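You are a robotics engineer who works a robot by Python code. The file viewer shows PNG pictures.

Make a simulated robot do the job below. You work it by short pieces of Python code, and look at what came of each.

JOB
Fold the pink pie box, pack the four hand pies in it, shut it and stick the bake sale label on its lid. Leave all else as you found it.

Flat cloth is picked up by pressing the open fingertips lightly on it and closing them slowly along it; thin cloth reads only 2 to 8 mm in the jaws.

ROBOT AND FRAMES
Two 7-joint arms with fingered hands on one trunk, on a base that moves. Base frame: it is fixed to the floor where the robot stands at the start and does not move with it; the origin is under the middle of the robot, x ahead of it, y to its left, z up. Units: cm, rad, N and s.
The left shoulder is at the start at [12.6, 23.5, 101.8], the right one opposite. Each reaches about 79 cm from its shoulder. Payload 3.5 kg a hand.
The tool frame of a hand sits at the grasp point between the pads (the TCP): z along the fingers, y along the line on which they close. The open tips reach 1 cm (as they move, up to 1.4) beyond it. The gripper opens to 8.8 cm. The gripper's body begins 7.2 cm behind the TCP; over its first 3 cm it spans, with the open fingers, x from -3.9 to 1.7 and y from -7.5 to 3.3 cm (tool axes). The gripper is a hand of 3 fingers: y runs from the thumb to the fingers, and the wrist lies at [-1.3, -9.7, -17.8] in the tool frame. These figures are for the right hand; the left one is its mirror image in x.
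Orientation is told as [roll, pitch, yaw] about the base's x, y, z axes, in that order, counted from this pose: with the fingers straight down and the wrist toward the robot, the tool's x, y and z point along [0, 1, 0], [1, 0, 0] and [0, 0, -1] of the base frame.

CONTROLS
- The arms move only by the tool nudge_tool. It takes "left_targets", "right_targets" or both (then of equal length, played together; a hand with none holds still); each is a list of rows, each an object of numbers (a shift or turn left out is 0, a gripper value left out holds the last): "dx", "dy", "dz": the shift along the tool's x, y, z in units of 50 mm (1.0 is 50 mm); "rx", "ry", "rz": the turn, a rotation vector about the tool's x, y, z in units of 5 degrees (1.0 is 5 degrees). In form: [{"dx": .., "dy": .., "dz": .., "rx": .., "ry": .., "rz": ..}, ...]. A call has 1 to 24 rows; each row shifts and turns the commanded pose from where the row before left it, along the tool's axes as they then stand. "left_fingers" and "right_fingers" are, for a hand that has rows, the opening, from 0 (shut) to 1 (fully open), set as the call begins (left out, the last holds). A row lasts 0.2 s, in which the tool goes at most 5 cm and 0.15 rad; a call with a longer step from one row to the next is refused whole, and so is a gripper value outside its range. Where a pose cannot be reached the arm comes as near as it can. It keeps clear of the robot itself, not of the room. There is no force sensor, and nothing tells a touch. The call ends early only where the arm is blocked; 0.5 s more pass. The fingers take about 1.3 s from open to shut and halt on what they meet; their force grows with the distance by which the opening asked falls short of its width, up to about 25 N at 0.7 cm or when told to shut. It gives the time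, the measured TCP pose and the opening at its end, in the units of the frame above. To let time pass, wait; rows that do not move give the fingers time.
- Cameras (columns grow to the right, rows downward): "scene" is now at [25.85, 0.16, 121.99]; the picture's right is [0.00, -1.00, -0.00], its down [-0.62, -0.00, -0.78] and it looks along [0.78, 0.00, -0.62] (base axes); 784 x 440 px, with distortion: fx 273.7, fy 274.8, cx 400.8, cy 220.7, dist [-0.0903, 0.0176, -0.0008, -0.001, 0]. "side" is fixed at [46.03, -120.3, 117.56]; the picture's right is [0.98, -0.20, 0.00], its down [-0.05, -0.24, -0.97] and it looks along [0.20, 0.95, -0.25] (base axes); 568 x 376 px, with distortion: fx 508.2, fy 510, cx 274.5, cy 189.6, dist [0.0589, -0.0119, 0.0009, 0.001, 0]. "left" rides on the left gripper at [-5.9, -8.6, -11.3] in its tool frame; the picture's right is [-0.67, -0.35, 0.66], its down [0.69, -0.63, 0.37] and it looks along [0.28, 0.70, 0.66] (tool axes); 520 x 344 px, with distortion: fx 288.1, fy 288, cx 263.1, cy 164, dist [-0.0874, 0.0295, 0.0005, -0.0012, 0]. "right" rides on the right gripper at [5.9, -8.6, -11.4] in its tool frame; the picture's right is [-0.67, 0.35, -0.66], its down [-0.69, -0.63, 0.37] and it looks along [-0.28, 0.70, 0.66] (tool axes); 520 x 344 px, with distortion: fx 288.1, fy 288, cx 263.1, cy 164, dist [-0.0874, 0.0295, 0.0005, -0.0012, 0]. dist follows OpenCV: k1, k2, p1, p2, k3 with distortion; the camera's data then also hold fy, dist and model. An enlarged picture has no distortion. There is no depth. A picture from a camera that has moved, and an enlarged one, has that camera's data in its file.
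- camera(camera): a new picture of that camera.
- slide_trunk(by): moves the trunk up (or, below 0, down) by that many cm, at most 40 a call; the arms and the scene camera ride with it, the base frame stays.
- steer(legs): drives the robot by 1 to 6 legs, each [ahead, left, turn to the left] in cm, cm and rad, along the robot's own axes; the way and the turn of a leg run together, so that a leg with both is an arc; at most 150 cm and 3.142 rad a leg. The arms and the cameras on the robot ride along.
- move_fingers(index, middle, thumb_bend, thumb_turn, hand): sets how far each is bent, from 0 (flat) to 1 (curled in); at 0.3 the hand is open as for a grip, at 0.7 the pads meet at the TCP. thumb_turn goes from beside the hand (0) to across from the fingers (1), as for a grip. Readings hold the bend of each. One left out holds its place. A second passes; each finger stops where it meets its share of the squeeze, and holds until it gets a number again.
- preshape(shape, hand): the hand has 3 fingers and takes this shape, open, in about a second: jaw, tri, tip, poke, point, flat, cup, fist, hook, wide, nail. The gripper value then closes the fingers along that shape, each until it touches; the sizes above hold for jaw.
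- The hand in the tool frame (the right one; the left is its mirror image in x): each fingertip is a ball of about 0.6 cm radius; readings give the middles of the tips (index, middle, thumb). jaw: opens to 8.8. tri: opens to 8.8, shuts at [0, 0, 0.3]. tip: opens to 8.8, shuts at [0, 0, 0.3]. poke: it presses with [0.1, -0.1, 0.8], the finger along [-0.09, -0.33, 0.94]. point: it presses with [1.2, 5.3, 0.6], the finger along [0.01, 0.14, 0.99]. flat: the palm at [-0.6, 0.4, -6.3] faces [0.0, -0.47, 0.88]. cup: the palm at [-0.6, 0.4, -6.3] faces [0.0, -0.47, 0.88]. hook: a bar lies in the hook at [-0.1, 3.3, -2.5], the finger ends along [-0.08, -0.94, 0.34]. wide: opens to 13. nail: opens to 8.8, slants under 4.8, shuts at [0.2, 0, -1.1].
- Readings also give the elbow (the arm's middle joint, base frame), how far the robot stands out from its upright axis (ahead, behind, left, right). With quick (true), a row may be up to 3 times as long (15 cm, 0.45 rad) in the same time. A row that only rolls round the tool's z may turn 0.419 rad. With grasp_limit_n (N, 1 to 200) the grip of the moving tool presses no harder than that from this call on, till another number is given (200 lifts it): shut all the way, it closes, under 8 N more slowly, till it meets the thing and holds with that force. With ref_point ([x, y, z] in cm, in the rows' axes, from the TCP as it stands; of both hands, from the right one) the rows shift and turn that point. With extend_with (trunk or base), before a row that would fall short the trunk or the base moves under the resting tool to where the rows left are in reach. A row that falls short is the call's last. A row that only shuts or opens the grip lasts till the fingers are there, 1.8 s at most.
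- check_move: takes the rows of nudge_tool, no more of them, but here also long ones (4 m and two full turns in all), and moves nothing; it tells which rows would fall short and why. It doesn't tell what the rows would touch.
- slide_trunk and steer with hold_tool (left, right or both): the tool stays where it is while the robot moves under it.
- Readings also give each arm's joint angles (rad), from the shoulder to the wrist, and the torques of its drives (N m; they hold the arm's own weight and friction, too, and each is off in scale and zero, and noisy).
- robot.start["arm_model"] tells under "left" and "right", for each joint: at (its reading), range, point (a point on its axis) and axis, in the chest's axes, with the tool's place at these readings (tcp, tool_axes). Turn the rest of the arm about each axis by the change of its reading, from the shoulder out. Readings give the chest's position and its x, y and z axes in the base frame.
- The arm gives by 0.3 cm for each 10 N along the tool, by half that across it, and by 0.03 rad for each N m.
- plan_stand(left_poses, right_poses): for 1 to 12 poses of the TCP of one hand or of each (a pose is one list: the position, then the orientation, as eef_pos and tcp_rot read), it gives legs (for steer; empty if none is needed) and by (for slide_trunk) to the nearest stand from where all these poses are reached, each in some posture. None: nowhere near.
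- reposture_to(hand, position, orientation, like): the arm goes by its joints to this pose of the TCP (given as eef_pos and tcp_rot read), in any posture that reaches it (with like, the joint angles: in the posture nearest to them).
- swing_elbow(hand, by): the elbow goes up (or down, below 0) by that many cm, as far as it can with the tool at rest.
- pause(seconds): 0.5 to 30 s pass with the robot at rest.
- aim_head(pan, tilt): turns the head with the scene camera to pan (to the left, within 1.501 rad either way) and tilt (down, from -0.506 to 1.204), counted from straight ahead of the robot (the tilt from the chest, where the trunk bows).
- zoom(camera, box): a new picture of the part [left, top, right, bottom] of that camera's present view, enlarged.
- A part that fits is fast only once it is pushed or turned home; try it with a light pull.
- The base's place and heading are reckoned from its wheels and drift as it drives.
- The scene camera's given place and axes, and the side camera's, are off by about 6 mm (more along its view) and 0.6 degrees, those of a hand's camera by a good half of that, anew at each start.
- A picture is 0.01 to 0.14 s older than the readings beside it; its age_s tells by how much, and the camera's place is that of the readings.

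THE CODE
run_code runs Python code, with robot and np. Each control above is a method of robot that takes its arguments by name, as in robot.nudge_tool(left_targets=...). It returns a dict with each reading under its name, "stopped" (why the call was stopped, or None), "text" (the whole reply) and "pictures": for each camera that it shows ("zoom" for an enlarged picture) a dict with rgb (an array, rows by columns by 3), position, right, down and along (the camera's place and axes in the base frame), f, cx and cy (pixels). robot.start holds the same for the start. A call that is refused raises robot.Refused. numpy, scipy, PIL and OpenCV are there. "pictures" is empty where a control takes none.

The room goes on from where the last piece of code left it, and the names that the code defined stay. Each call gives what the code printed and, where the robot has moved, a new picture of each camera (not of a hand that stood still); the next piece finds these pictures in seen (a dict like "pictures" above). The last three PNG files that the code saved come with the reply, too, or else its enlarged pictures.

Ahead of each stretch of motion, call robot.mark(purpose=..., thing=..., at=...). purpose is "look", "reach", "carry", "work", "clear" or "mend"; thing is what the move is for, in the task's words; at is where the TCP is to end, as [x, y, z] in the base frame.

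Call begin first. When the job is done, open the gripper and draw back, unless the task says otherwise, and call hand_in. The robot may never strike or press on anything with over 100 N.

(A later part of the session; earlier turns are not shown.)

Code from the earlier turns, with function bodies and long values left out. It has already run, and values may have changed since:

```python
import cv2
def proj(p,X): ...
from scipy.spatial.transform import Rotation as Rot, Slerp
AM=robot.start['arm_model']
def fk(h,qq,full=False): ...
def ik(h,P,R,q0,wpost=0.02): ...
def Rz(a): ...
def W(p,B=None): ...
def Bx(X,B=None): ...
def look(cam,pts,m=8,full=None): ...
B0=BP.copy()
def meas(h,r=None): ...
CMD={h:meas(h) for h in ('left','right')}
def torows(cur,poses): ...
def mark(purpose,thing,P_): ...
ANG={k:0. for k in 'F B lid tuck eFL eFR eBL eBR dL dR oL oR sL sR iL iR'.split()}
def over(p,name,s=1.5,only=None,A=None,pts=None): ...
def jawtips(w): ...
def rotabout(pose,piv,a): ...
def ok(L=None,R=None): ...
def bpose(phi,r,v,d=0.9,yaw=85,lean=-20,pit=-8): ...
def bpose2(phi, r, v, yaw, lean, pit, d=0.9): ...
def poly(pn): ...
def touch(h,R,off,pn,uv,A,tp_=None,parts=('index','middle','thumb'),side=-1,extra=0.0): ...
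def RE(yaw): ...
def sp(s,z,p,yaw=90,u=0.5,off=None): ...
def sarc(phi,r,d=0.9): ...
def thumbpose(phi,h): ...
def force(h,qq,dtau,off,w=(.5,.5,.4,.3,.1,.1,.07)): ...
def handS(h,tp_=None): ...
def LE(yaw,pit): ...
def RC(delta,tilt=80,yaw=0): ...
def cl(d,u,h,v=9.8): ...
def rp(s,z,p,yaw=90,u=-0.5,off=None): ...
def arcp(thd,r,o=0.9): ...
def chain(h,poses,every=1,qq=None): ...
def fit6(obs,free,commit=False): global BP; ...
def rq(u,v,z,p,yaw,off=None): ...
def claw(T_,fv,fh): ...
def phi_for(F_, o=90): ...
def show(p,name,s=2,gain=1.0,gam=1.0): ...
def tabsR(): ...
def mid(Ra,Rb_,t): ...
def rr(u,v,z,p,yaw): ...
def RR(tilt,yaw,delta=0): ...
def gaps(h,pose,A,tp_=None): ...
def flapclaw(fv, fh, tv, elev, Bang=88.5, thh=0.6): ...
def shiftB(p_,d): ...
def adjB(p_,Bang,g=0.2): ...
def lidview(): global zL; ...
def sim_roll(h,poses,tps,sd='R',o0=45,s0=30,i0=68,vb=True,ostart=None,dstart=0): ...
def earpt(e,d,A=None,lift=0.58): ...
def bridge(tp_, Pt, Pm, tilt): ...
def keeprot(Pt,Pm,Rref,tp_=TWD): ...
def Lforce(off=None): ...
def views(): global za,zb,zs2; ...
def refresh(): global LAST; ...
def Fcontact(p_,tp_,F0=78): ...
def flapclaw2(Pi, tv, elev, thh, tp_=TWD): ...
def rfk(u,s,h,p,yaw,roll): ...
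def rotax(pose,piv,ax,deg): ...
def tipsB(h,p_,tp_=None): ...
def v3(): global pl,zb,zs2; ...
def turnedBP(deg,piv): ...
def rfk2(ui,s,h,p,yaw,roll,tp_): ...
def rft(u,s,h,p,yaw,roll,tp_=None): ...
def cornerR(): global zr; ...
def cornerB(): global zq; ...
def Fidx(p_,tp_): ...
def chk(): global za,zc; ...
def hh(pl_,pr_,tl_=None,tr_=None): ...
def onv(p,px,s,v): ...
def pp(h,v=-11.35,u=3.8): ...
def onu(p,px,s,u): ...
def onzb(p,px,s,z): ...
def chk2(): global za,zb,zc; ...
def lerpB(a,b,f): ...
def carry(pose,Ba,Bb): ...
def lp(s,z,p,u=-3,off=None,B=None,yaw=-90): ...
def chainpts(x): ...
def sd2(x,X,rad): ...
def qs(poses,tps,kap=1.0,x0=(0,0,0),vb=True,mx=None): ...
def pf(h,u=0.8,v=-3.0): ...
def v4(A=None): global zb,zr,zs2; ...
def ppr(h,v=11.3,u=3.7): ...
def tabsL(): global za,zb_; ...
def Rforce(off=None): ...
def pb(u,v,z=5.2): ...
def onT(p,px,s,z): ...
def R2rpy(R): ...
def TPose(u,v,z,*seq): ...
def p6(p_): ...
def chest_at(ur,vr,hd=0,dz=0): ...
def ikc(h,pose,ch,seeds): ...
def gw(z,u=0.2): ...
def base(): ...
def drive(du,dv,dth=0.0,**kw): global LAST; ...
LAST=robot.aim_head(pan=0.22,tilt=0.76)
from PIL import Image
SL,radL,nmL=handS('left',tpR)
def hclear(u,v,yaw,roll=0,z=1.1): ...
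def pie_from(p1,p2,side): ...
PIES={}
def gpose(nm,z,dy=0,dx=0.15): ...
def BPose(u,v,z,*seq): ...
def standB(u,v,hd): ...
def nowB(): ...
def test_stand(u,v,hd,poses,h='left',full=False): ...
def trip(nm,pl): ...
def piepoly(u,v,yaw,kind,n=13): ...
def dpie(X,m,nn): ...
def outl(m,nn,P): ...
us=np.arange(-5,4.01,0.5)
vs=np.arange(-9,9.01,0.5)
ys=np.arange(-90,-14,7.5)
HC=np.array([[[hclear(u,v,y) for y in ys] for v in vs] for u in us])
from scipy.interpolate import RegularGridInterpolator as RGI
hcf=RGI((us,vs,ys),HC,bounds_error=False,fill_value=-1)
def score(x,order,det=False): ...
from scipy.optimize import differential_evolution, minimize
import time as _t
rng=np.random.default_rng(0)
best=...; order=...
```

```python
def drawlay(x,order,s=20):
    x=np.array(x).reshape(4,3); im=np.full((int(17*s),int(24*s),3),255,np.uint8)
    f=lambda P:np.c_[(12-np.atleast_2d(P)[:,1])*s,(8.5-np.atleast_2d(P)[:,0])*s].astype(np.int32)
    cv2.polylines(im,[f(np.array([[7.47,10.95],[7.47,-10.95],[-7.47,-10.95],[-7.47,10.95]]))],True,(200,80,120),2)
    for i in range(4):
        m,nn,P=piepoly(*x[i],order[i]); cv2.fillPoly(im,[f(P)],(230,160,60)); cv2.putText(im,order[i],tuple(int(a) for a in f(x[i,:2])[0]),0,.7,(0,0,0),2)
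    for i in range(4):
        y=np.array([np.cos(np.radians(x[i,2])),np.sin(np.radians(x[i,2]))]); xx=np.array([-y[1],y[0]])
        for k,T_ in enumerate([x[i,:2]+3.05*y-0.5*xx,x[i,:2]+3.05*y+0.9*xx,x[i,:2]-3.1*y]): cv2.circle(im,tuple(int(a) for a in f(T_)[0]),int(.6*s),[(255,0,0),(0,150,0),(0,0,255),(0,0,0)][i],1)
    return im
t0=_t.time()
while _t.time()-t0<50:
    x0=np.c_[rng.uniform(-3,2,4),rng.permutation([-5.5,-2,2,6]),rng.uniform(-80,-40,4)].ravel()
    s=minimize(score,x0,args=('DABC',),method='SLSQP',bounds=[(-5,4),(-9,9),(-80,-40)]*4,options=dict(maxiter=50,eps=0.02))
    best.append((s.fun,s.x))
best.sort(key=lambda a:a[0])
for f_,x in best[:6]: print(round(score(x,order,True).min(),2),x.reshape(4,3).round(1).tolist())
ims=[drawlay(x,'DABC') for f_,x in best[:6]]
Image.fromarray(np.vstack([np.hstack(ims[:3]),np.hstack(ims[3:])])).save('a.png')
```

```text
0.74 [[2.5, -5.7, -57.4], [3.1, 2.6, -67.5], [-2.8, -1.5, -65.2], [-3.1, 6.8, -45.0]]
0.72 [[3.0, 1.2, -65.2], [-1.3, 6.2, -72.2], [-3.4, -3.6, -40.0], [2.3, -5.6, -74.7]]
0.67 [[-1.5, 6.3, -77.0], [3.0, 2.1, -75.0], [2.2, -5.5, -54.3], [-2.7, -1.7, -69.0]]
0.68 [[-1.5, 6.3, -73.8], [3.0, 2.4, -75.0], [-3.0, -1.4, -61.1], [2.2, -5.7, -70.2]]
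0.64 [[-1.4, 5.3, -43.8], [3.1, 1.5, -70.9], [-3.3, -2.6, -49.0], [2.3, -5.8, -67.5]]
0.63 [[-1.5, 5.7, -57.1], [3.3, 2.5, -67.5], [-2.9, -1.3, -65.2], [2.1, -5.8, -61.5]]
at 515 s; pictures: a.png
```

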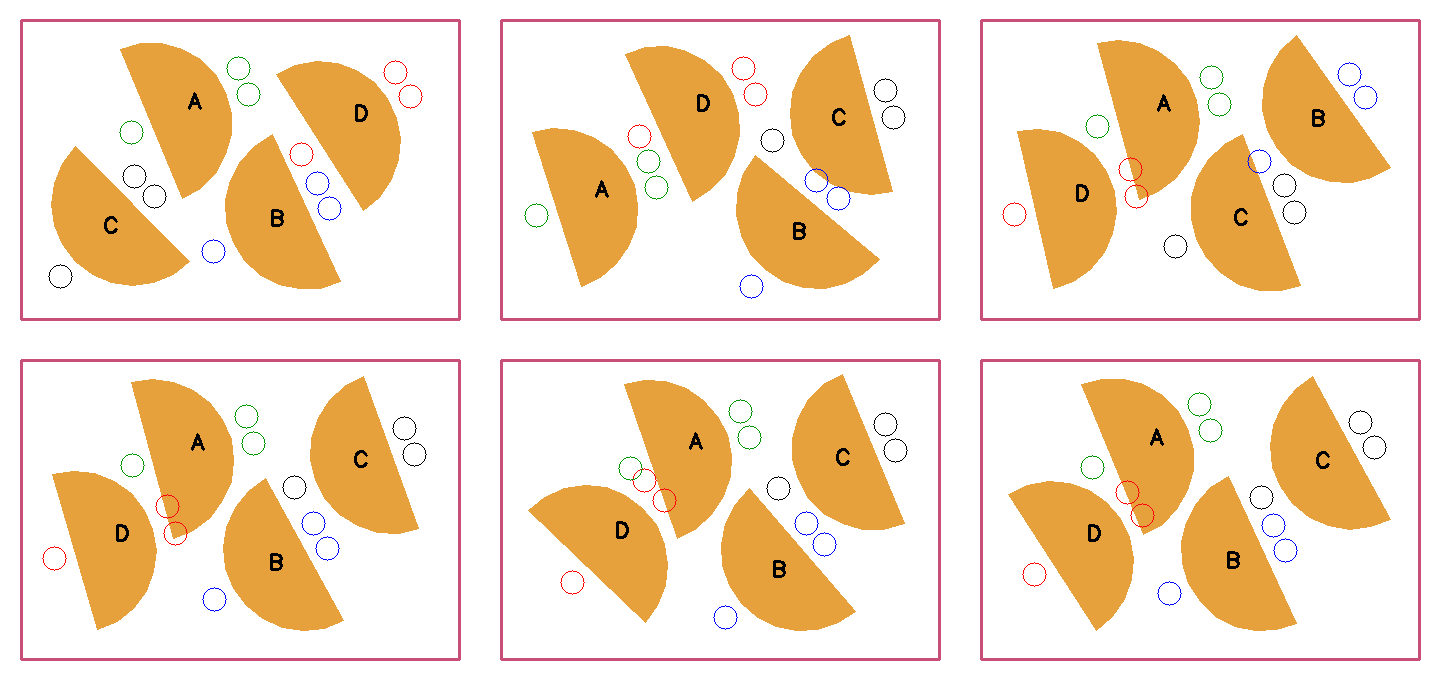

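```python
LAY={'D':(2.5,-5.7,-57.4),'A':(3.1,2.6,-67.5),'B':(-2.8,-1.5,-65.2),'C':(-3.1,6.8,-45.0)}
from scipy.interpolate import PchipInterpolator, CubicSpline
def yawT(pose): 
    y=Rz(-B0[3])@pose[1][:,1]; return np.degrees(np.arctan2(y[1],y[0]))
def spline(keys,step=4.6,astep=0.135,dense=400):
    # keys: poses; smooth curve, resampled in even row lengths
    Pk=np.array([k[0] for k in keys]); Rk=Rot.from_matrix([k[1] for k in keys])
    d=[max(np.linalg.norm(Pk[i+1]-Pk[i])/step,(Rk[i].inv()*Rk[i+1]).magnitude()/astep,1e-3) for i in range(len(keys)-1)]
    s=np.r_[0,np.cumsum(d)]; ss=np.linspace(0,s[-1],dense)
    Pd=PchipInterpolator(s,Pk)(ss); Rd=Slerp(s,Rk)(ss)
    c=np.r_[0,np.cumsum(np.maximum(np.linalg.norm(np.diff(Pd,axis=0),axis=1)/step,(Rd[:-1].inv()*Rd[1:]).magnitude()/astep))]
    n=max(1,int(np.ceil(c[-1]))); si=np.interp(np.linspace(0,c[-1],n+1)[1:],c,ss); si[-1]=s[-1]
    return [(p_,R_) for p_,R_ in zip(PchipInterpolator(s,Pk)(si),Slerp(s,Rk)(si).as_matrix())]
def tripkeys(nm):
    pl=LAY[nm]; g=gpose(nm,0.75); y0=yawT(g); y1=pl[2]-2.1
    up=gpose(nm,11.5)
    k=[g,gpose(nm,6),up,TPose(3,75,14,'z',y0+(y1-y0)*0.3),TPose(4,52,14,'z',y0+(y1-y0)*0.58),BPose(-0.5,19,13,'z',y0+(y1-y0)*0.86),BPose(pl[0]*0.7,pl[1]+1,11.5,'z',pl[2]),BPose(pl[0],pl[1],7,'z',pl[2]),BPose(pl[0],pl[1],1.0,'z',pl[2])]
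    return k
for st in [(-45.6,41.2,-20),(-45.6,41.2,-25),(-45.6,41.2,-30),(-45.6,38,-22),(-44,39,-20),(-45.6,43,-30)]:
    print(st)
    for nm in 'DABC':
        k=tripkeys(nm); 
        print('  ',nm,test_stand(*st,[k[3],k[2],k[0]]+k[2:]+[k[6],k[5],k[4]])[:170])
```

```text
(-45.6, 41.2, -20)
   D left hand would fall short: row 1, 2, 3, 4, 5, 6, 7, 8, 9, 10, 11, 12, 13 (row 1: joint 5, 7 at its end (1 is at the shoulder); short by 8.8 cm and 0.838 rad; another pos
   A left hand would fall short: row 1, 2, 3, 4, 5, 6, 7, 8, 9, 10, 11, 12, 13 (row 1: joint 5, 7 at its end (1 is at the shoulder); short by 9.4 cm and 0.925 rad; another pos
   B left hand would fall short: row 7, 8, 9, 10, 11, 12, 13 (row 7: joint 1, 2 at its end (1 is at the shoulder); short by 12.4 cm and 0.157 rad; another posture of the arm r
   C left hand would fall short: row 7, 8, 9, 10, 11, 12, 13 (row 7: joint 1, 2 at its end (1 is at the shoulder); short by 14.5 cm and 0.157 rad; another posture of the arm r
(-45.6, 41.2, -25)
   D every row is in reach
   A every row is in reach
   B left hand would fall short: row 7, 8, 9, 10, 11, 12, 13 (row 7: joint 1, 2 at its end (1 is at the shoulder); short by 8.2 cm and 0.122 rad; another posture of the arm re
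   C every row is in reach
(-45.6, 41.2, -30)
   D every row is in reach
   A every row is in reach
   B every row is in reach
   C left hand would fall short: row 6, 7, 8, 9, 10, 11, 12, 13 (row 6: joint 5, 7 at its end (1 is at the shoulder); short by 8.3 cm and 0.087 rad; another posture of the arm
(-45.6, 38, -22)
   D every row is in reach
   A every row is in reach
   B left hand would fall short: row 3 (row 3: the arm is stretched; short by 1.2 cm and 0.0 rad; another posture of the arm reaches the last pose; with extend_with the robot 
   C left hand would fall short: row 7, 8, 9, 10, 11, 12, 13 (row 7: joint 1, 2 at its end (1 is at the shoulder); short by 9.1 cm and 0.105 rad; another posture of the arm re
(-44, 39, -20)
   D every row is in reach
   A every row is in reach
   B left hand would fall short: row 7, 8, 9, 10, 11, 12, 13 (row 7: joint 1, 2 at its end (1 is at the shoulder); short by 9.7 cm and 0.122 rad; another posture of the arm re
   C left hand would fall short: row 7, 8, 9, 10, 11, 12, 13 (row 7: joint 1, 2 at its end (1 is at the shoulder); short by 11.8 cm and 0.122 rad; another posture of the arm r
(-45.6, 43, -30)
   D every row is in reach
   A every row is in reach
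   B every row is in reach
   C every row is in reach
at 515 s; pictures: scene, side
```

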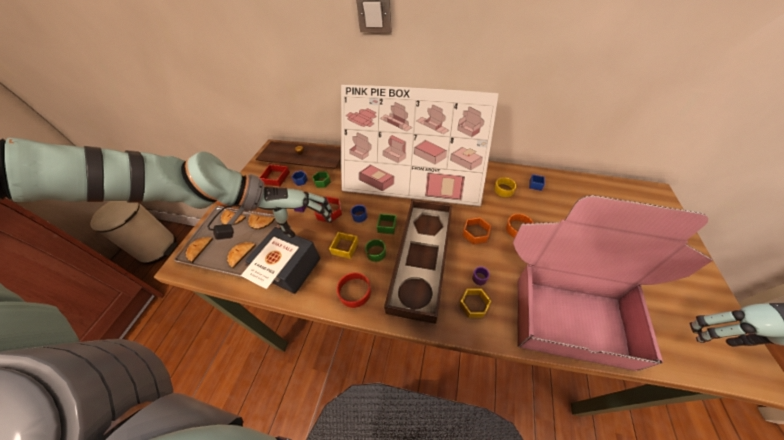

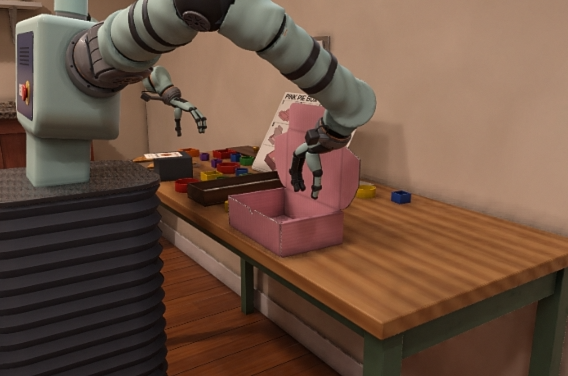

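```python
def chestM(u,v,hd,by):
    cp,cR=chest_at(u,v,hd)
    fw=Rz(B0[3]+np.radians(hd))@np.array([1,0,0.]); lf_=Rz(B0[3]+np.radians(hd))@np.array([0,1,0.])
    return cp+np.array([0,0,1.10*by])-0.44*by*fw, Rot.from_rotvec(-lf_*np.radians(0.83*by)).as_matrix()@cR
def mapC(p,ch):
    cp=np.array(LAST['chest position']); cR=np.array(LAST['chest axes']).T; cR=Rot.from_matrix(cR).as_matrix(); c1=Rot.from_matrix(ch[1]).as_matrix()
    return (cp+cR@(c1.T@(p[0]-ch[0])),cR@c1.T@p[1])
def test2(st,poses,h='left'):
    ch=chestM(*st); t=robot.check_move(**{h+'_targets':torows(CMD[h],[mapC(p,ch) for p in poses])})['text'].split('\n')[0]
    return 'ok' if 'every row' in t else t[t.find('(row')+1:t.find(' rad')].replace(' at its end (1 is at the shoulder)','')
for st in [(-45.6,41.2,-15,-6),(-45.6,41.2,-15,-12),(-45.6,41.2,-22,-6),(-45.6,41.2,-22,-12),(-47,41.2,-28,-6),(-47,41.2,-28,-12),(-48,38,-15,-12),(-48,41,-20,-16)]:
    out=[]
    for nm in 'DABC':
        k=tripkeys(nm); out.append(test2(st,[k[3],k[2],k[0]]+k[2:]+[k[6],k[5],k[4]]))
    print(st,out)
```

```text
(-45.6, 41.2, -15, -6) ['ok', 'ok', 'row 7: joint 1, 2; short by 8.8 cm and 0.122', 'row 7: joint 1, 2; short by 11.2 cm and 0.122']
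(-45.6, 41.2, -15, -12) ['row 2: joint 2; short by 7.2 cm and 0.227', 'row 2: joint 2; short by 17.1 cm and 0.401', 'row 7: joint 5, 7; short by 10.1 cm and 0.122', 'row 6: joint 5, 7; short by 3.5 cm and 0.035']
(-45.6, 41.2, -22, -6) ['row 7: joint 1, 2; short by 7.1 cm and 0.209', 'row 7: joint 1, 2; short by 6.1 cm and 0.209', 'row 7: joint 1, 2; short by 3.6 cm and 0.052', 'row 7: joint 1, 2; short by 6.0 cm and 0.07']
(-45.6, 41.2, -22, -12) ['row 1: joint 2, 4; short by 10.1 cm and 0.681', 'row 1: joint 2, 4; short by 10.8 cm and 0.75', 'row 7: joint 4, 7; short by 16.1 cm and 0.227', 'row 6: joint 4, 5, 7; short by 1.3 cm and 0.0']
(-47, 41.2, -28, -6) ['row 2: joint 2; short by 15.9 cm and 0.506', 'row 2: joint 2; short by 27.6 cm and 0.646', 'row 8: joint 1, 2; short by 18.8 cm and 0.105', 'row 6: joint 5, 7; short by 3.5 cm and 0.035']
(-47, 41.2, -28, -12) ['row 1: joint 4, 5, 7; short by 9.4 cm and 0.593', 'row 1: joint 4, 5, 7; short by 10.9 cm and 0.698', 'row 7: joint 4, 7; short by 17.5 cm and 0.244', 'row 7: joint 4, 5, 7; short by 22.8 cm and 0.279']
(-48, 38, -15, -12) ['ok', 'ok', 'row 7: joint 5, 7; short by 1.3 cm and 0.017', 'row 7: joint 5, 7; short by 20.6 cm and 0.244']
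(-48, 41, -20, -16) ['row 1: joint 5, 7; short by 9.6 cm and 0.576', 'row 1: joint 2; short by 15.3 cm and 0.925', 'row 7: joint 5, 7; short by 3.7 cm and 0.035', 'row 7: joint 5, 7; short by 19.9 cm and 0.227']
at 515 s; pictures: scene, side
```

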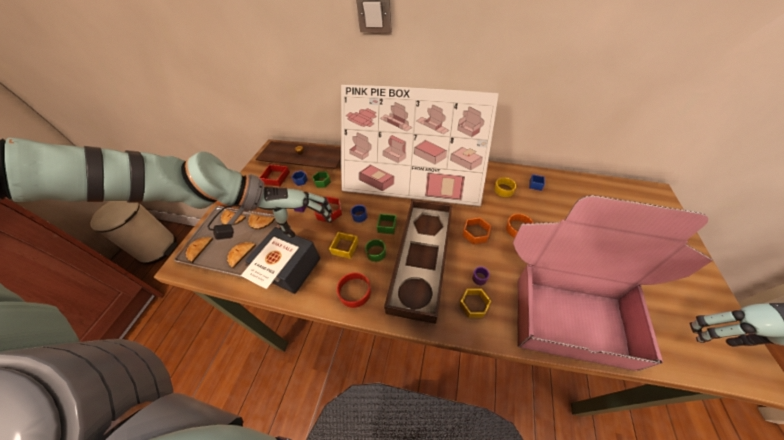

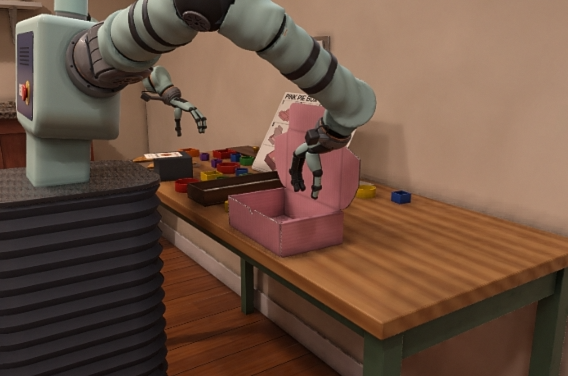

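```python
RNG=np.array(AM['left']['range'])
def sols(pose,ch,h='left',n=24,seed=1):
    rg=np.random.default_rng(seed); out=[]; Rg=np.array(AM[h]['range'])
    for i in range(n):
        q0=rg.uniform(Rg[:,0],Rg[:,1]); q0[2]=rg.uniform(-2.5,-0.5)
        qq,e1,e2=ik(h,ch[1].T@(pose[0]-ch[0]),ch[1].T@pose[1],q0,0.005)
        if e1<0.2 and e2<0.01:
            el=Bx(ch[0]+ch[1]@fk(h,qq,True)[2][3],B0); out.append((qq,el))
    return out
ch=chestM(-45.6,43,-28,0)
print('shoulder',Bx(ch[0]+ch[1]@np.array([5.55,23.4,1.75]),B0).round(0))
for lab,p_ in [('A',gpose('A',0.8)),('B',gpose('B',0.8)),('mid',TPose(4,52,14,'z',-20)),('boxD',BPose(2.5,-5.7,1,'z',-57)),('boxDup',BPose(2.5,-5.7,11,'z',-57))]:
    print(lab)
    S_=sorted(sols(p_,ch),key=lambda s:(s[0][5]>0,s[1][2]))
    for qq,el in S_[::max(1,len(S_)//9)]: print('   ',qq.round(2),el.round(0))
```

```text
shoulder [-29.  61.  39.]
A
    [-0.98  1.31  0.28  1.45  1.11 -1.02  2.19] [-29.  93.  38.]
    [-0.96  1.78 -0.31  1.45  1.14 -0.54  2.54] [-19.  89.  44.]
    [-0.46  1.86 -0.93  1.48  1.08 -0.44  2.66] [-16.  88.  44.]
    [ 0.89  1.85 -2.37  1.48  0.91 -0.35  2.82] [-14.  87.  44.]
    [ 0.62  1.87 -2.08  1.49  0.95 -0.38  2.77] [-15.  87.  44.]
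    [ 0.57  1.87 -2.02  1.49  0.96 -0.38  2.76] [-15.  87.  44.]
    [ 0.46  1.87 -1.91  1.49  0.97 -0.39  2.75] [-15.  87.  44.]
    [0.37 0.45 1.81 1.49 2.26 1.47 2.9 ] [-17.  72.  13.]
    [ 1.03  1.84 -2.54  1.47 -2.43  0.34 -0.45] [-14.  86.  44.]
    [ 1.01  1.84 -2.52  1.47 -2.43  0.34 -0.46] [-14.  87.  44.]
    [ 0.86  1.85 -2.34  1.48 -2.41  0.36 -0.51] [-14.  87.  44.]
    [-0.31  1.87 -1.09  1.49 -2.3   0.43 -0.68] [-16.  88.  44.]
    [ 0.83  1.86 -2.31  1.48 -2.4   0.36 -0.52] [-14.  87.  44.]
    [-0.2   1.87 -1.21  1.49 -2.31  0.43 -0.67] [-16.  88.  44.]
    [ 0.08  1.88 -1.5   1.5  -2.33  0.41 -0.63] [-15.  88.  44.]
    [ 0.09  1.88 -1.51  1.5  -2.33  0.41 -0.63] [-15.  88.  44.]
B
    [-0.43  1.09  0.54  0.82  2.16 -1.03 -0.76] [-25.  90.  27.]
    [-0.53  1.32  0.03  0.81  2.83 -0.79 -1.06] [-23.  91.  32.]
    [ 0.55  1.57 -2.31  0.83 -1.54 -1.08 -1.7 ] [-12.  86.  36.]
    [ 0.53  1.58 -2.29  0.83 -1.55 -1.07 -1.7 ] [-12.  86.  36.]
    [ 0.47  1.6  -2.16  0.83 -1.63 -1.04 -1.7 ] [-13.  87.  36.]
    [-0.11  1.62 -1.19  0.84 -2.18 -0.84 -1.61] [-17.  89.  37.]
    [0.3  0.84 1.86 0.84 2.83 1.81 1.18] [-15.  81.  20.]
    [-0.53  1.36 -0.07  0.81 -0.57  0.77  1.62] [-23.  91.  33.]
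    [-0.32  1.57 -0.8   0.83  0.26  0.78  1.23] [-19.  90.  36.]
    [-0.19  1.6  -1.06  0.83  0.44  0.82  1.14] [-17.  89.  36.]
    [-0.08  1.62 -1.25  0.84  0.55  0.85  1.08] [-16.  89.  37.]
mid
    [ 0.19  1.09 -0.11  2.4   1.25 -1.84  1.51] [-13.  83.  24.]
    [ 1.01  1.69 -1.23  2.44  1.03 -1.23  1.85] [-8. 83. 43.]
    [ 1.54  1.69 -1.83  2.44  0.93 -1.13  1.93] [-8. 81. 46.]
    [ 1.91  1.64 -2.26  2.43  0.85 -1.05  2.02] [-7. 80. 49.]
    [-0.88  2.3   0.55  2.32  0.88 -0.89  2.1 ] [-9. 77. 52.]
    [0.22 0.41 0.2  2.4  2.58 2.39 2.54] [-19.  70.  11.]
    [ 1.44  1.7  -1.72  2.44 -2.82  1.15 -1.85] [-8. 82. 45.]
    [ 1.53  1.69 -1.82  2.44 -2.82  1.13 -1.83] [-8. 81. 46.]
    [ 1.6   1.69 -1.9   2.44 -2.83  1.12 -1.8 ] [-8. 81. 46.]
    [-0.68  2.51  0.27  2.34 -2.83  0.74 -1.16] [-9. 72. 56.]
boxD
    [ 0.91 -0.17 -0.55  1.02  0.49 -1.27  0.67] [-16.  43.  18.]
    [ 1.17  0.07 -1.12  1.04  0.86 -1.11  1.03] [-9. 44. 23.]
    [ 1.43  0.13 -1.56  1.04  1.07 -0.89  1.26] [-7. 42. 29.]
    [ 1.52  0.13 -1.71  1.04  1.14 -0.8   1.32] [-7. 41. 32.]
    [ 1.63  0.1  -1.91  1.04  1.22 -0.67  1.41] [-8. 40. 34.]
    [ 1.89 -0.08 -2.41  1.03  1.41 -0.31  1.61] [-12.  35.  39.]
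    [ 0.83 -0.34 -0.25  1.02  2.69  1.27  2.88] [-21.  41.  17.]
    [ 1.63  0.1  -1.91  1.04 -2.27  0.67 -2.08] [-8. 40. 34.]
    [ 1.66  0.09 -1.95  1.04 -2.24  0.64 -2.04] [-8. 39. 35.]
    [ 1.86 -0.05 -2.35  1.03 -1.94  0.36 -1.74] [-11.  36.  39.]
boxDup
    [ 1.03 -0.11 -0.55  1.24  0.72 -1.61  0.85] [-13.  42.  20.]
    [ 1.35  0.2  -1.13  1.26  1.1  -1.33  1.18] [-6. 44. 29.]
    [ 1.64  0.27 -1.55  1.26  1.29 -1.03  1.33] [-4. 43. 37.]
    [ 1.77  0.26 -1.75  1.26  1.36 -0.87  1.38] [-5. 42. 40.]
    [ 1.94  0.2  -1.99  1.26  1.46 -0.66  1.43] [-7. 40. 44.]
    [ 2.22 -0.04 -2.49  1.24  1.86 -0.19  1.33] [-15.  35.  49.]
    [ 0.95 -0.28 -0.32  1.24  2.66  1.65  2.82] [-18.  41.  19.]
    [ 1.82  0.24 -1.82  1.26 -2.17  0.81 -2.16] [-6. 41. 42.]
    [ 1.88  0.22 -1.91  1.26 -2.09  0.73 -2.1 ] [-6. 40. 43.]
    [ 2.14  0.06 -2.32  1.25 -1.67  0.35 -1.88] [-12.  37.  48.]
at 515 s; pictures: none, as the robot has not moved
```

```python
def keys2(nm,par):
    um,zm,f1,f2,tl=par
    pl=LAY[nm]; g=gpose(nm,0.75); y0=yawT(g); y1=pl[2]-2.1
    return [g,gpose(nm,11.5),TPose(um-1,77,zm,'y',-tl,'z',y0+(y1-y0)*f1),TPose(um,52,zm,'y',-tl,'z',y0+(y1-y0)*f2),BPose(-0.5,19,13,'z',y0+(y1-y0)*0.88),BPose(pl[0]*0.7,pl[1]+1,11.5,'z',pl[2]),BPose(pl[0],pl[1],1.0,'z',pl[2])]
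def jit(p,rg,a=0.7,b=2):
    return (p[0]+rg.normal(0,a,3),Rz(np.radians(rg.normal(0,b)))@p[1])
def robust(st,nm,par,n=3,seed=0):
    rg=np.random.default_rng(seed); out=[]
    for i in range(n):
        k=keys2(nm,par); k=[k[0]]+[jit(p,rg) for p in k[1:6]]+[k[6]]
        seq=[k[3],k[4],k[5]]+k[4::-1]+k[1:]
        out.append(test2(st,seq))
    return out
t0=_t.time()
for st in [(-45.6,43,-30,0),(-45.6,41.2,-27,0),(-45.6,43,-30,4),(-44.5,42,-22,4)]:
    print(st)
    for nm in 'ABC': print('  ',nm,robust(st,nm,(4,14,.3,.58,0),2))
    print(_t.time()-t0)
    if _t.time()-t0>70: break
```

```text
(-45.6, 43, -30, 0)
   A ['row 1: joint 5, 7; short by 2.0 cm and 0.593', 'row 1: joint 5, 7; short by 2.2 cm and 0.576']
   B ['row 2: joint 5, 7; short by 18.2 cm and 0.297', 'row 2: joint 5, 7; short by 16.9 cm and 0.227']
   C ['row 1: joint 5, 7; short by 1.1 cm and 0.227', 'row 1: joint 5, 7; short by 1.0 cm and 0.192']
5.662696123123169
(-45.6, 41.2, -27, 0)
   A ['row 1: joint 5, 7; short by 1.6 cm and 0.559', 'row 1: joint 5, 7; short by 1.9 cm and 0.541']
   B ['row 2: joint 5, 7; short by 15.7 cm and 0.262', 'row 2: joint 5, 7; short by 13.9 cm and 0.175']
   C ['row 1: joint 5, 7; short by 0.7 cm and 0.175', 'row 1: joint 5, 7; short by 0.6 cm and 0.157']
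11.474398851394653
(-45.6, 43, -30, 4)
   A ['row 1: joint 5, 7; short by 4.3 cm and 0.646', 'row 1: joint 5, 7; short by 4.4 cm and 0.611']
   B ['row 2: joint 5, 7; short by 20.5 cm and 0.332', 'row 2: joint 5, 7; short by 18.4 cm and 0.244']
   C ['row 1: joint 5, 7; short by 2.3 cm and 0.262', 'row 1: joint 5, 7; short by 2.2 cm and 0.209']
17.664807319641113
(-44.5, 42, -22, 4)
   A ['row 1: joint 5, 7; short by 4.2 cm and 0.576', 'row 1: joint 5, 7; short by 4.1 cm and 0.541']
   B ['row 2: joint 5, 7; short by 19.3 cm and 0.314', 'row 2: joint 5, 7; short by 17.4 cm and 0.227']
   C ['row 1: joint 5, 7; short by 2.3 cm and 0.209', 'row 1: joint 5, 7; short by 2.0 cm and 0.192']
22.92188334465027
at 515 s; pictures: scene, side
```

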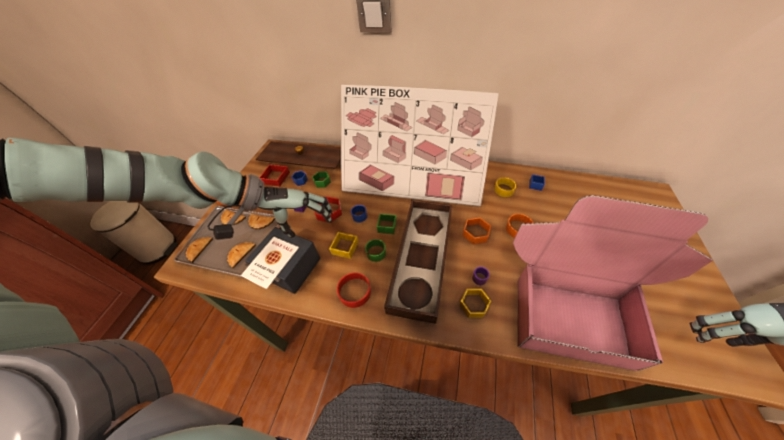

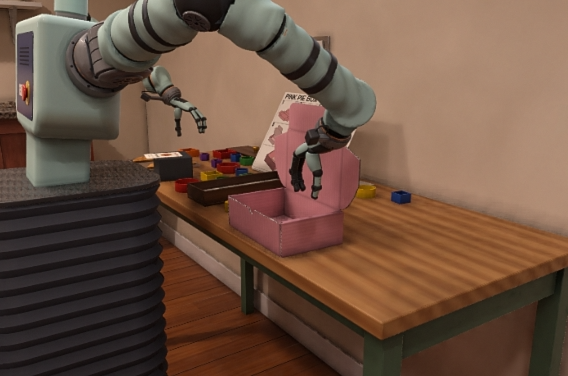

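```python
PREF=[mapC(TPose(3,75,14,'z',35),chestM(-45.6,43,-30,0))]
def test3(st,poses,pref=None,h='left'):
    pref=PREF if pref is None else pref
    ch=chestM(*st); t=robot.check_move(**{h+'_targets':torows(CMD[h],pref+[mapC(p,ch) for p in poses])})['text'].split('\n')[0]
    return 'ok' if 'every row' in t else t[t.find('(row')+1:t.find(' rad')].replace(' at its end (1 is at the shoulder)','').replace('short by ','').replace('joint ','j')
def robust(st,nm,par,n=3,seed=0):
    rg=np.random.default_rng(seed); out=[]
    for i in range(n):
        k=keys2(nm,par); k=[k[0]]+[jit(p,rg) for p in k[1:6]]+[k[6]]
        seq=[TPose(4,52,14,'z',0),k[4],k[5]]+k[4::-1]+k[1:]
        out.append(test3(st,seq))
    return out
t0=_t.time()
for st in [(-45.6,43,-30,0),(-45.6,41.2,-22,0),(-44.5,40,-15,0),(-45.6,43,-30,4),(-44.5,42,-22,4),(-44,42,-15,-4)]:
    print(st)
    for nm in 'ADBC': print('  ',nm,robust(st,nm,(4,14,.3,.58,0),2))
    if _t.time()-t0>90: break
```

```text
(-45.6, 43, -30, 0)
   A ['ok', 'ok']
   D ['row 12: j3, 4; 14.2 cm and 0.384', 'row 9: j3, 7; 0.5 cm and 0.0']
   B ['ok', 'ok']
   C ['ok', 'ok']
(-45.6, 41.2, -22, 0)
   A ['ok', 'ok']
   D ['ok', 'ok']
   B ['ok', 'ok']
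   C ['ok', 'ok']
(-44.5, 40, -15, 0)
   A ['ok', 'ok']
   D ['ok', 'ok']
   B ['ok', 'ok']
   C ['ok', 'ok']
(-45.6, 43, -30, 4)
   A ['ok', 'ok']
   D ['row 9: j3, 7; 4.5 cm and 0.0', 'row 9: j7; 5.2 cm and 0.0']
   B ['row 8: j2, 3; 6.8 cm and 0.07', 'ok']
   C ['row 9: j3; 11.1 cm and 0.0', 'row 8: j3; 4.4 cm and 0.07']
(-44.5, 42, -22, 4)
   A ['ok', 'ok']
   D ['ok', 'ok']
   B ['ok', 'ok']
   C ['row 9: j3; 10.9 cm and 0.0', 'ok']
(-44, 42, -15, -4)
   A ['row 2: j2, 4; 26.4 cm and 0.663', 'row 2: j2, 4; 26.4 cm and 0.663']
   D ['row 2: j2, 4; 26.4 cm and 0.663', 'row 2: j2, 4; 26.4 cm and 0.663']
   B ['row 2: j2, 4; 26.4 cm and 0.663', 'row 2: j2, 4; 26.4 cm and 0.663']
   C ['row 2: j2, 4; 26.4 cm and 0.663', 'row 2: j2, 4; 26.4 cm and 0.663']
at 515 s; pictures: scene, side
```

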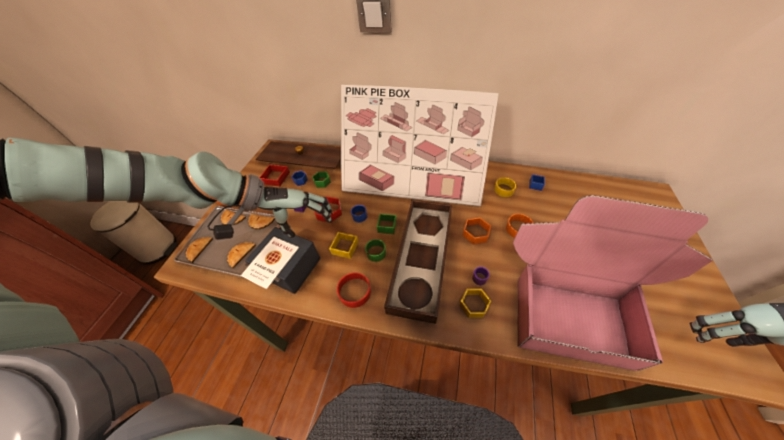

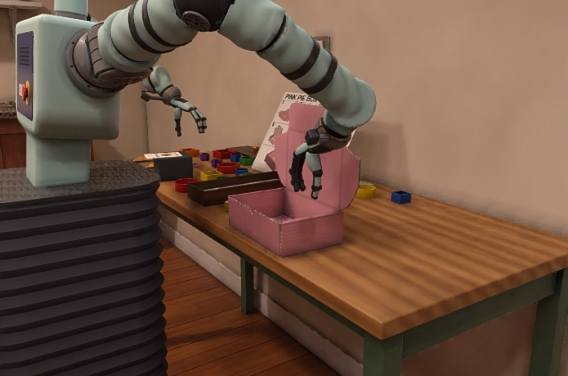

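```python
Bc=standB(-45.6,41.2,-20.5)
mark('reach','hand pies',carry(CMD['left'],nowB(),Bc)[0])
drive(0,0,np.radians(-19.7))
LAST=robot.aim_head(pan=0.57,tilt=0.76)
print(LAST['text'])
```

```text
leg [ 0.    0.   -0.34] now [-45.6  41.4] -20.0 None 516.2
time: 517.5
left_eef_pos: [64.55, 29.42, 93.96]
left_tcp_rot: [-0.045, -0.184, -0.931]
left_width: 6.86
left_shape: jaw
left_bend: [0.39, 0.39, 0.39, 0.98]
left_fingertips: [[-0.46, 4.02, 0.3], [0.85, 3.97, 0.31], [-0.03, -4.06, 0.28]]
left_joint angles: [1.979, 1.688, -2.368, 2.053, -0.403, 0.387, 1.634]
left_joint torques: [7.46, -0.43, 4.81, -0.99, 0.17, -0.01, 0.1]
left_elbow: [37.33, 50.18, 127.36]
right_eef_pos: [58.33, -44.49, 92.7]
right_tcp_rot: [-0.002, -0.053, 1.582]
right_width: 3.56
right_shape: jaw
right_bend: [0.54, 0.53, 0.54, 1.0]
right_fingertips: [[0.49, 2.42, 0.3], [-0.9, 2.52, 0.3], [-0.15, -2.62, 0.24]]
right_joint angles: [1.712, 1.861, -2.152, 1.703, -0.876, 1.319, 0.812]
right_joint torques: [3.97, 0.82, 4.42, -1.31, 0.28, 0.24, 0.02]
right_elbow: [35.4, -53.26, 125.15]
trunk travel left (down, up): [-24.0, 21.4]
robot x, y, heading: [23.22, -0.85, 0.031]
stands out: [46.8, 25.5, 58.3, 60.9]
chest position: [24.11, -0.92, 116.45]
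chest axes: [[0.9919, 0.0236, -0.1246], [-0.0238, 0.9997, 0.0003], [0.1245, 0.0026, 0.9922]]
head pan, tilt: [0.571, 0.759]
at 517 s; pictures: scene, right, left, side
```

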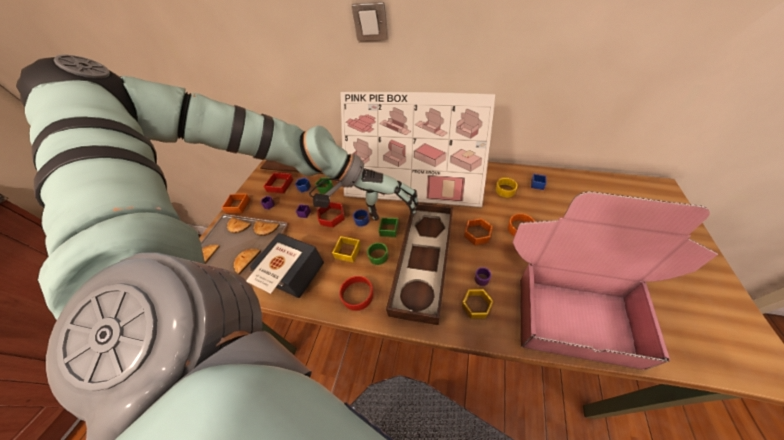

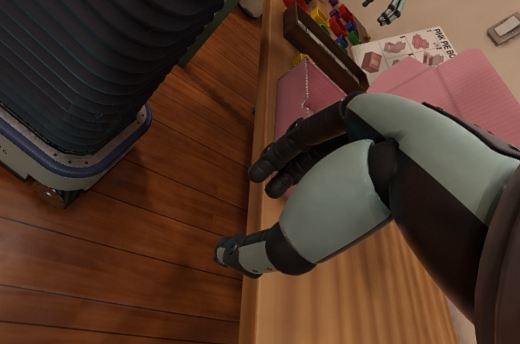

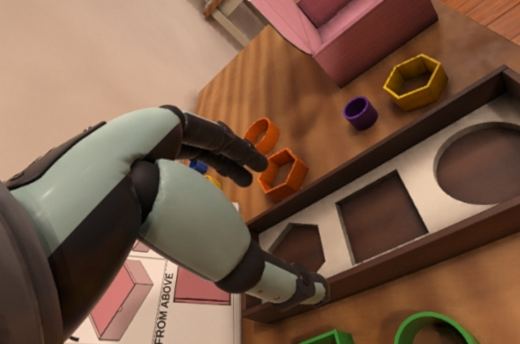

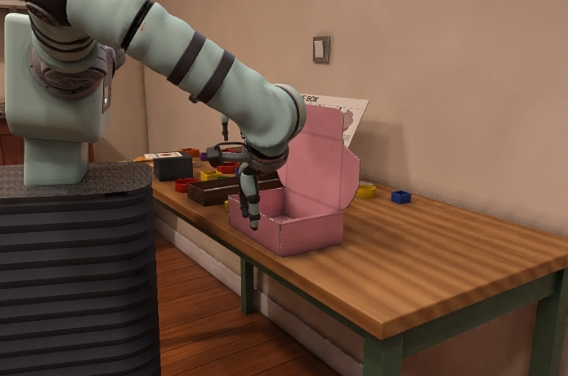

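```python
for h in CMD: CMD[h]=meas(h)
print(ANG)
zb=look('scene',W(np.array([[u,v,z] for u in(-8,8) for v in(-13,13) for z in (0,8)])),10); over(zb,'a.png',1.5)
def pieW(nm,z=0.5):
    m,n=PIES[nm]; t=np.array([-n[1],n[0]]); a=np.linspace(0,np.pi,17); P=m+4.05*(np.outer(np.cos(a),t)+np.outer(np.sin(a),n))
    return W(np.c_[P,np.full(len(P),z)],B0)
def ovpies(p,name,s=2,polys=None,pts=None,gain=1.0):
    im=cv2.resize(np.clip(p['rgb']*gain,0,255).astype(np.uint8),None,fx=s,fy=s,interpolation=cv2.INTER_CUBIC)
    for P in ([pieW(nm) for nm in PIES] if polys is None else polys):
        if ((P-np.array(p['position']))@np.array(p['along'])).min()<1: continue
        w=(proj(p,P)+.5)*s-.5; cv2.polylines(im,[np.round(w*16).astype(np.int32)],True,(0,255,255),1,cv2.LINE_AA,4)
    if pts is not None:
        for w in (proj(p,pts)+.5)*s-.5: cv2.circle(im,tuple(int(round(a)) for a in w),3,(0,255,0),1)
    Image.fromarray(im).save(name)
zt_=look('scene',np.vstack([pieW(n) for n in PIES]),8); ovpies(zt_,'b.png',1.5)
```

```text
{'F': 86.67455720907721, 'B': 89.5, 'lid': 0.0, 'tuck': 0.0, 'eFL': 90, 'eFR': 90, 'eBL': 90, 'eBR': 90, 'dL': -3.2282133279290006, 'dR': 4.8650431567053, 'oL': 90, 'oR': 90, 'sL': 80, 'sR': 80, 'iL': 100, 'iR': 100}
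at 517 s; pictures: a.png, b.png
```

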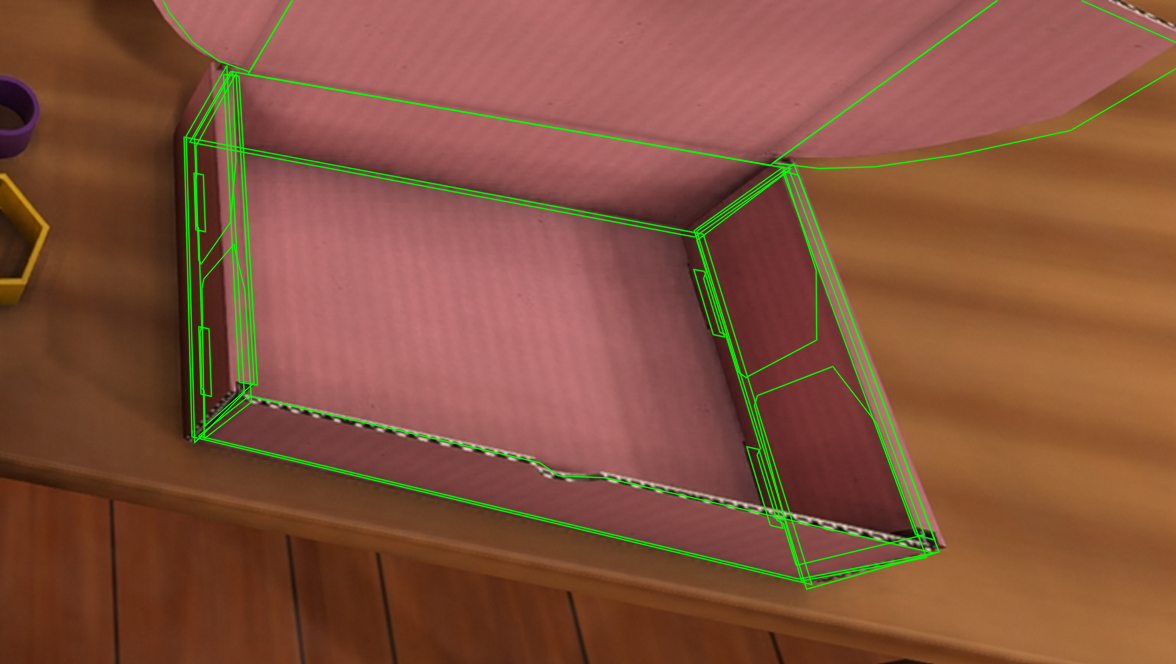

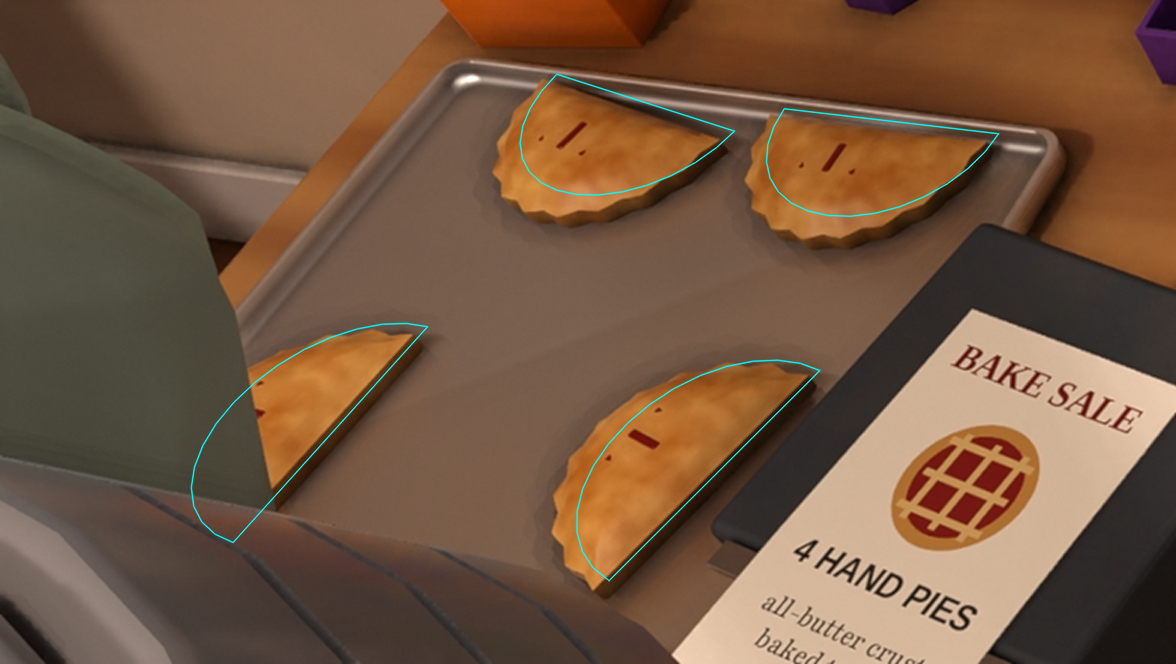

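```python
def ortho(p,ur,vr,z,s=30,B=None):
    B=B0 if B is None else B
    uu=np.arange(ur[1],ur[0],-1/s); vv=np.arange(vr[1],vr[0],-1/s); V_,U_=np.meshgrid(vv,uu)
    X=W(np.c_[U_.ravel(),V_.ravel(),np.full(U_.size,z)],B); w=proj(p,X).astype(np.float32).reshape(U_.shape+(2,))
    return cv2.remap(p['rgb'],w[...,0],w[...,1],cv2.INTER_CUBIC)
def orthoshow(p,ur,vr,z,name,s=30,B=None,polys=(),gain=1.0,pts=()):
    B=B0 if B is None else B
    im=np.clip(ortho(p,ur,vr,z,s,B)*gain,0,255).astype(np.uint8); ov=im.copy()
    for u in range(int(np.ceil(ur[0])),int(ur[1])+1):
        y=int(round((ur[1]-u)*s)); cv2.line(ov,(0,y),(ov.shape[1],y),(255,255,255),1); cv2.putText(im,str(u),(2,y+4),0,.4,(0,255,0),1)
    for v in range(int(np.ceil(vr[0])),int(vr[1])+1):
        x=int(round((vr[1]-v)*s)); cv2.line(ov,(x,0),(x,ov.shape[0]),(255,255,255),1)
        if v%2==0: cv2.putText(im,str(v),(x-10,12),0,.4,(0,255,0),1)
    im=cv2.addWeighted(im,.85,ov,.15,0)
    for P in polys:
        Q=Bx(P,B); cv2.polylines(im,[np.round(np.c_[(vr[1]-Q[:,1])*s,(ur[1]-Q[:,0])*s]*16).astype(np.int32)],True,(0,255,255),1,cv2.LINE_AA,4)
    for P in pts:
        Q=Bx(P,B); cv2.circle(im,(int(round((vr[1]-Q[1])*s)),int(round((ur[1]-Q[0])*s))),int(.6*s),(0,255,0),1)
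    Image.fromarray(im).save(name)
orthoshow(zt_,(-12,10),(86,113),0.5,'a.png',40,polys=[pieW(n) for n in PIES])
```

```text
at 517 s; pictures: a.png
```

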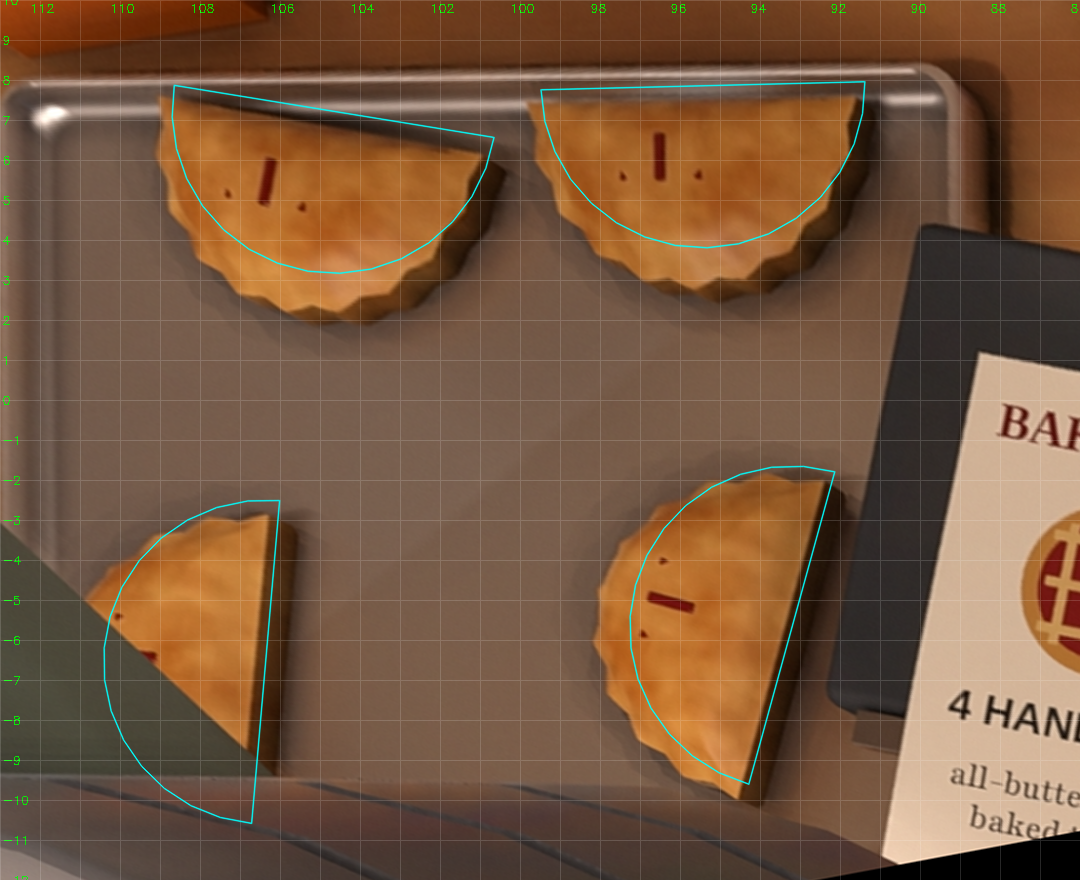

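```python
PA,PD=4.1,4.6
def unit(a): a=np.array(a,float); return a/np.linalg.norm(a)
PIES.update(B=(np.array([6.88,104.98]),unit([-0.985,0.171])),C=(np.array([7.5,95.7]),unit([-1,-0.018])),D=(np.array([-5.98,93.46]),unit([0.265,0.964])),A=(np.array([-6.9,106.65]),unit([0.086,0.996])))
def gpose(nm,z,dy=0,dx=0.15):
    m,n=PIES[nm]; y=n if nm in 'AD' else -n; yaw=np.degrees(np.arctan2(y[1],y[0])); c=m+PD/2*n+dy*y-dx*np.array([-y[1],y[0]])
    return TPose(c[0],c[1],z,'z',yaw)
def pie2d(m,n,k=17):
    t=np.array([-n[1],n[0]]); a=np.linspace(0,np.pi,k); return m+PA*np.outer(np.cos(a),t)+PD*np.outer(np.sin(a),n)
def pieW(nm,z=0.5):
    P=pie2d(*PIES[nm]); return W(np.c_[P,np.full(len(P),z)],B0)
def piepoly(u,v,yaw,kind,n=13):
    y=np.array([np.cos(np.radians(yaw)),np.sin(np.radians(yaw))]); nn=y if kind in 'AD' else -y
    m=np.array([u,v])-PD/2*nn+0.15*np.array([-y[1],y[0]]); return m,nn,pie2d(m,nn,n)
def dpie(X,m,nn):
    X=np.atleast_2d(X)-m; t=np.array([-nn[1],nn[0]]); a=X@nn; b=X@t; r=np.hypot(a/PD,b/PA)
    return np.where(a>=0,np.maximum((r-1)*4.3,-a),np.hypot(np.maximum(np.abs(b)-PA,0),a))
def jaw2(w): return np.array([[0.5,w/2+0.58,0.3],[-0.87,w/2+0.56,0.3],[0,-w/2-0.62,0.28]])
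SL,radL,_=handS('left',jaw2(5.5)*[-1,1,1])
HC=np.array([[[hclear(u,v,y,z=0.95) for y in ys] for v in vs] for u in us]); hcf=RGI((us,vs,ys),HC,bounds_error=False,fill_value=-1)
def score(x,order,det=False):
    x=x.reshape(4,3); ms=[]; PP_=[piepoly(*x[i],order[i]) for i in range(4)]
    for i in range(4):
        m,nn,P=PP_[i]; ms.append(float(hcf(x[i])[0])-0.0)
        ms+= [P[:,0].min()+6.75,7.45-P[:,0].max(),10.3-np.abs(P[:,1]).max()]
        y=np.array([np.cos(np.radians(x[i,2])),np.sin(np.radians(x[i,2]))]); xx=np.array([-y[1],y[0]])
        T_=np.array([x[i,:2]+3.3*y-0.5*xx,x[i,:2]+3.3*y+0.9*xx,x[i,:2]-3.35*y])
        for j in range(i):
            mj,nj,Pj=PP_[j]
            ms.append(min(dpie(outl(m,nn,P),mj,nj).min(),dpie(outl(mj,nj,Pj),m,nn).min())+0.1)
            ms.append(dpie(T_,mj,nj).min()-0.6+0.3)
    ms=np.array(ms)
    return ms if det else -(-np.log(np.sum(np.exp(-8*ms)))/8)
old=[x for f_,x in best[:25]]; best=[]; t0=_t.time()
while _t.time()-t0<75:
    x0=old.pop(0) if old else np.c_[rng.uniform(-3,2,4),rng.permutation([-5.5,-2,2,6]),rng.uniform(-80,-40,4)].ravel()
    s=minimize(score,x0,args=('DABC',),method='SLSQP',bounds=[(-5,4),(-9,9),(-85,-30)]*4,options=dict(maxiter=50,eps=0.02))
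    best.append((s.fun,s.x))
best.sort(key=lambda a:a[0])
for f_,x in best[:6]: print(round(score(x,order,True).min(),2),x.reshape(4,3).round(1).tolist())
ims=[drawlay(x,'DABC') for f_,x in best[:6]]
Image.fromarray(np.vstack([np.hstack(ims[:3]),np.hstack(ims[3:])])).save('a.png')
```

```text
0.57 [[2.5, -5.7, -57.4], [3.1, 2.4, -67.5], [-3.0, -1.4, -65.2], [-3.3, 6.8, -45.0]]
0.52 [[3.2, -2.1, -70.1], [3.0, 6.0, -72.6], [-3.3, 2.2, -58.8], [-2.9, -5.6, -68.7]]
0.52 [[-1.7, 6.0, -77.0], [3.1, 1.9, -75.0], [2.0, -5.5, -54.3], [-3.1, -1.5, -69.0]]
0.56 [[-1.8, 6.0, -77.6], [3.2, 2.0, -73.7], [2.0, -5.6, -58.5], [-3.5, -1.8, -48.6]]
0.53 [[-1.8, 6.0, -78.8], [3.2, 2.1, -72.8], [2.1, -5.5, -70.1], [-3.5, -1.7, -49.8]]
0.5 [[-1.6, 5.1, -46.7], [3.2, 1.5, -67.9], [-3.4, -2.9, -39.2], [2.1, -5.5, -71.6]]
at 517 s; pictures: a.png
```

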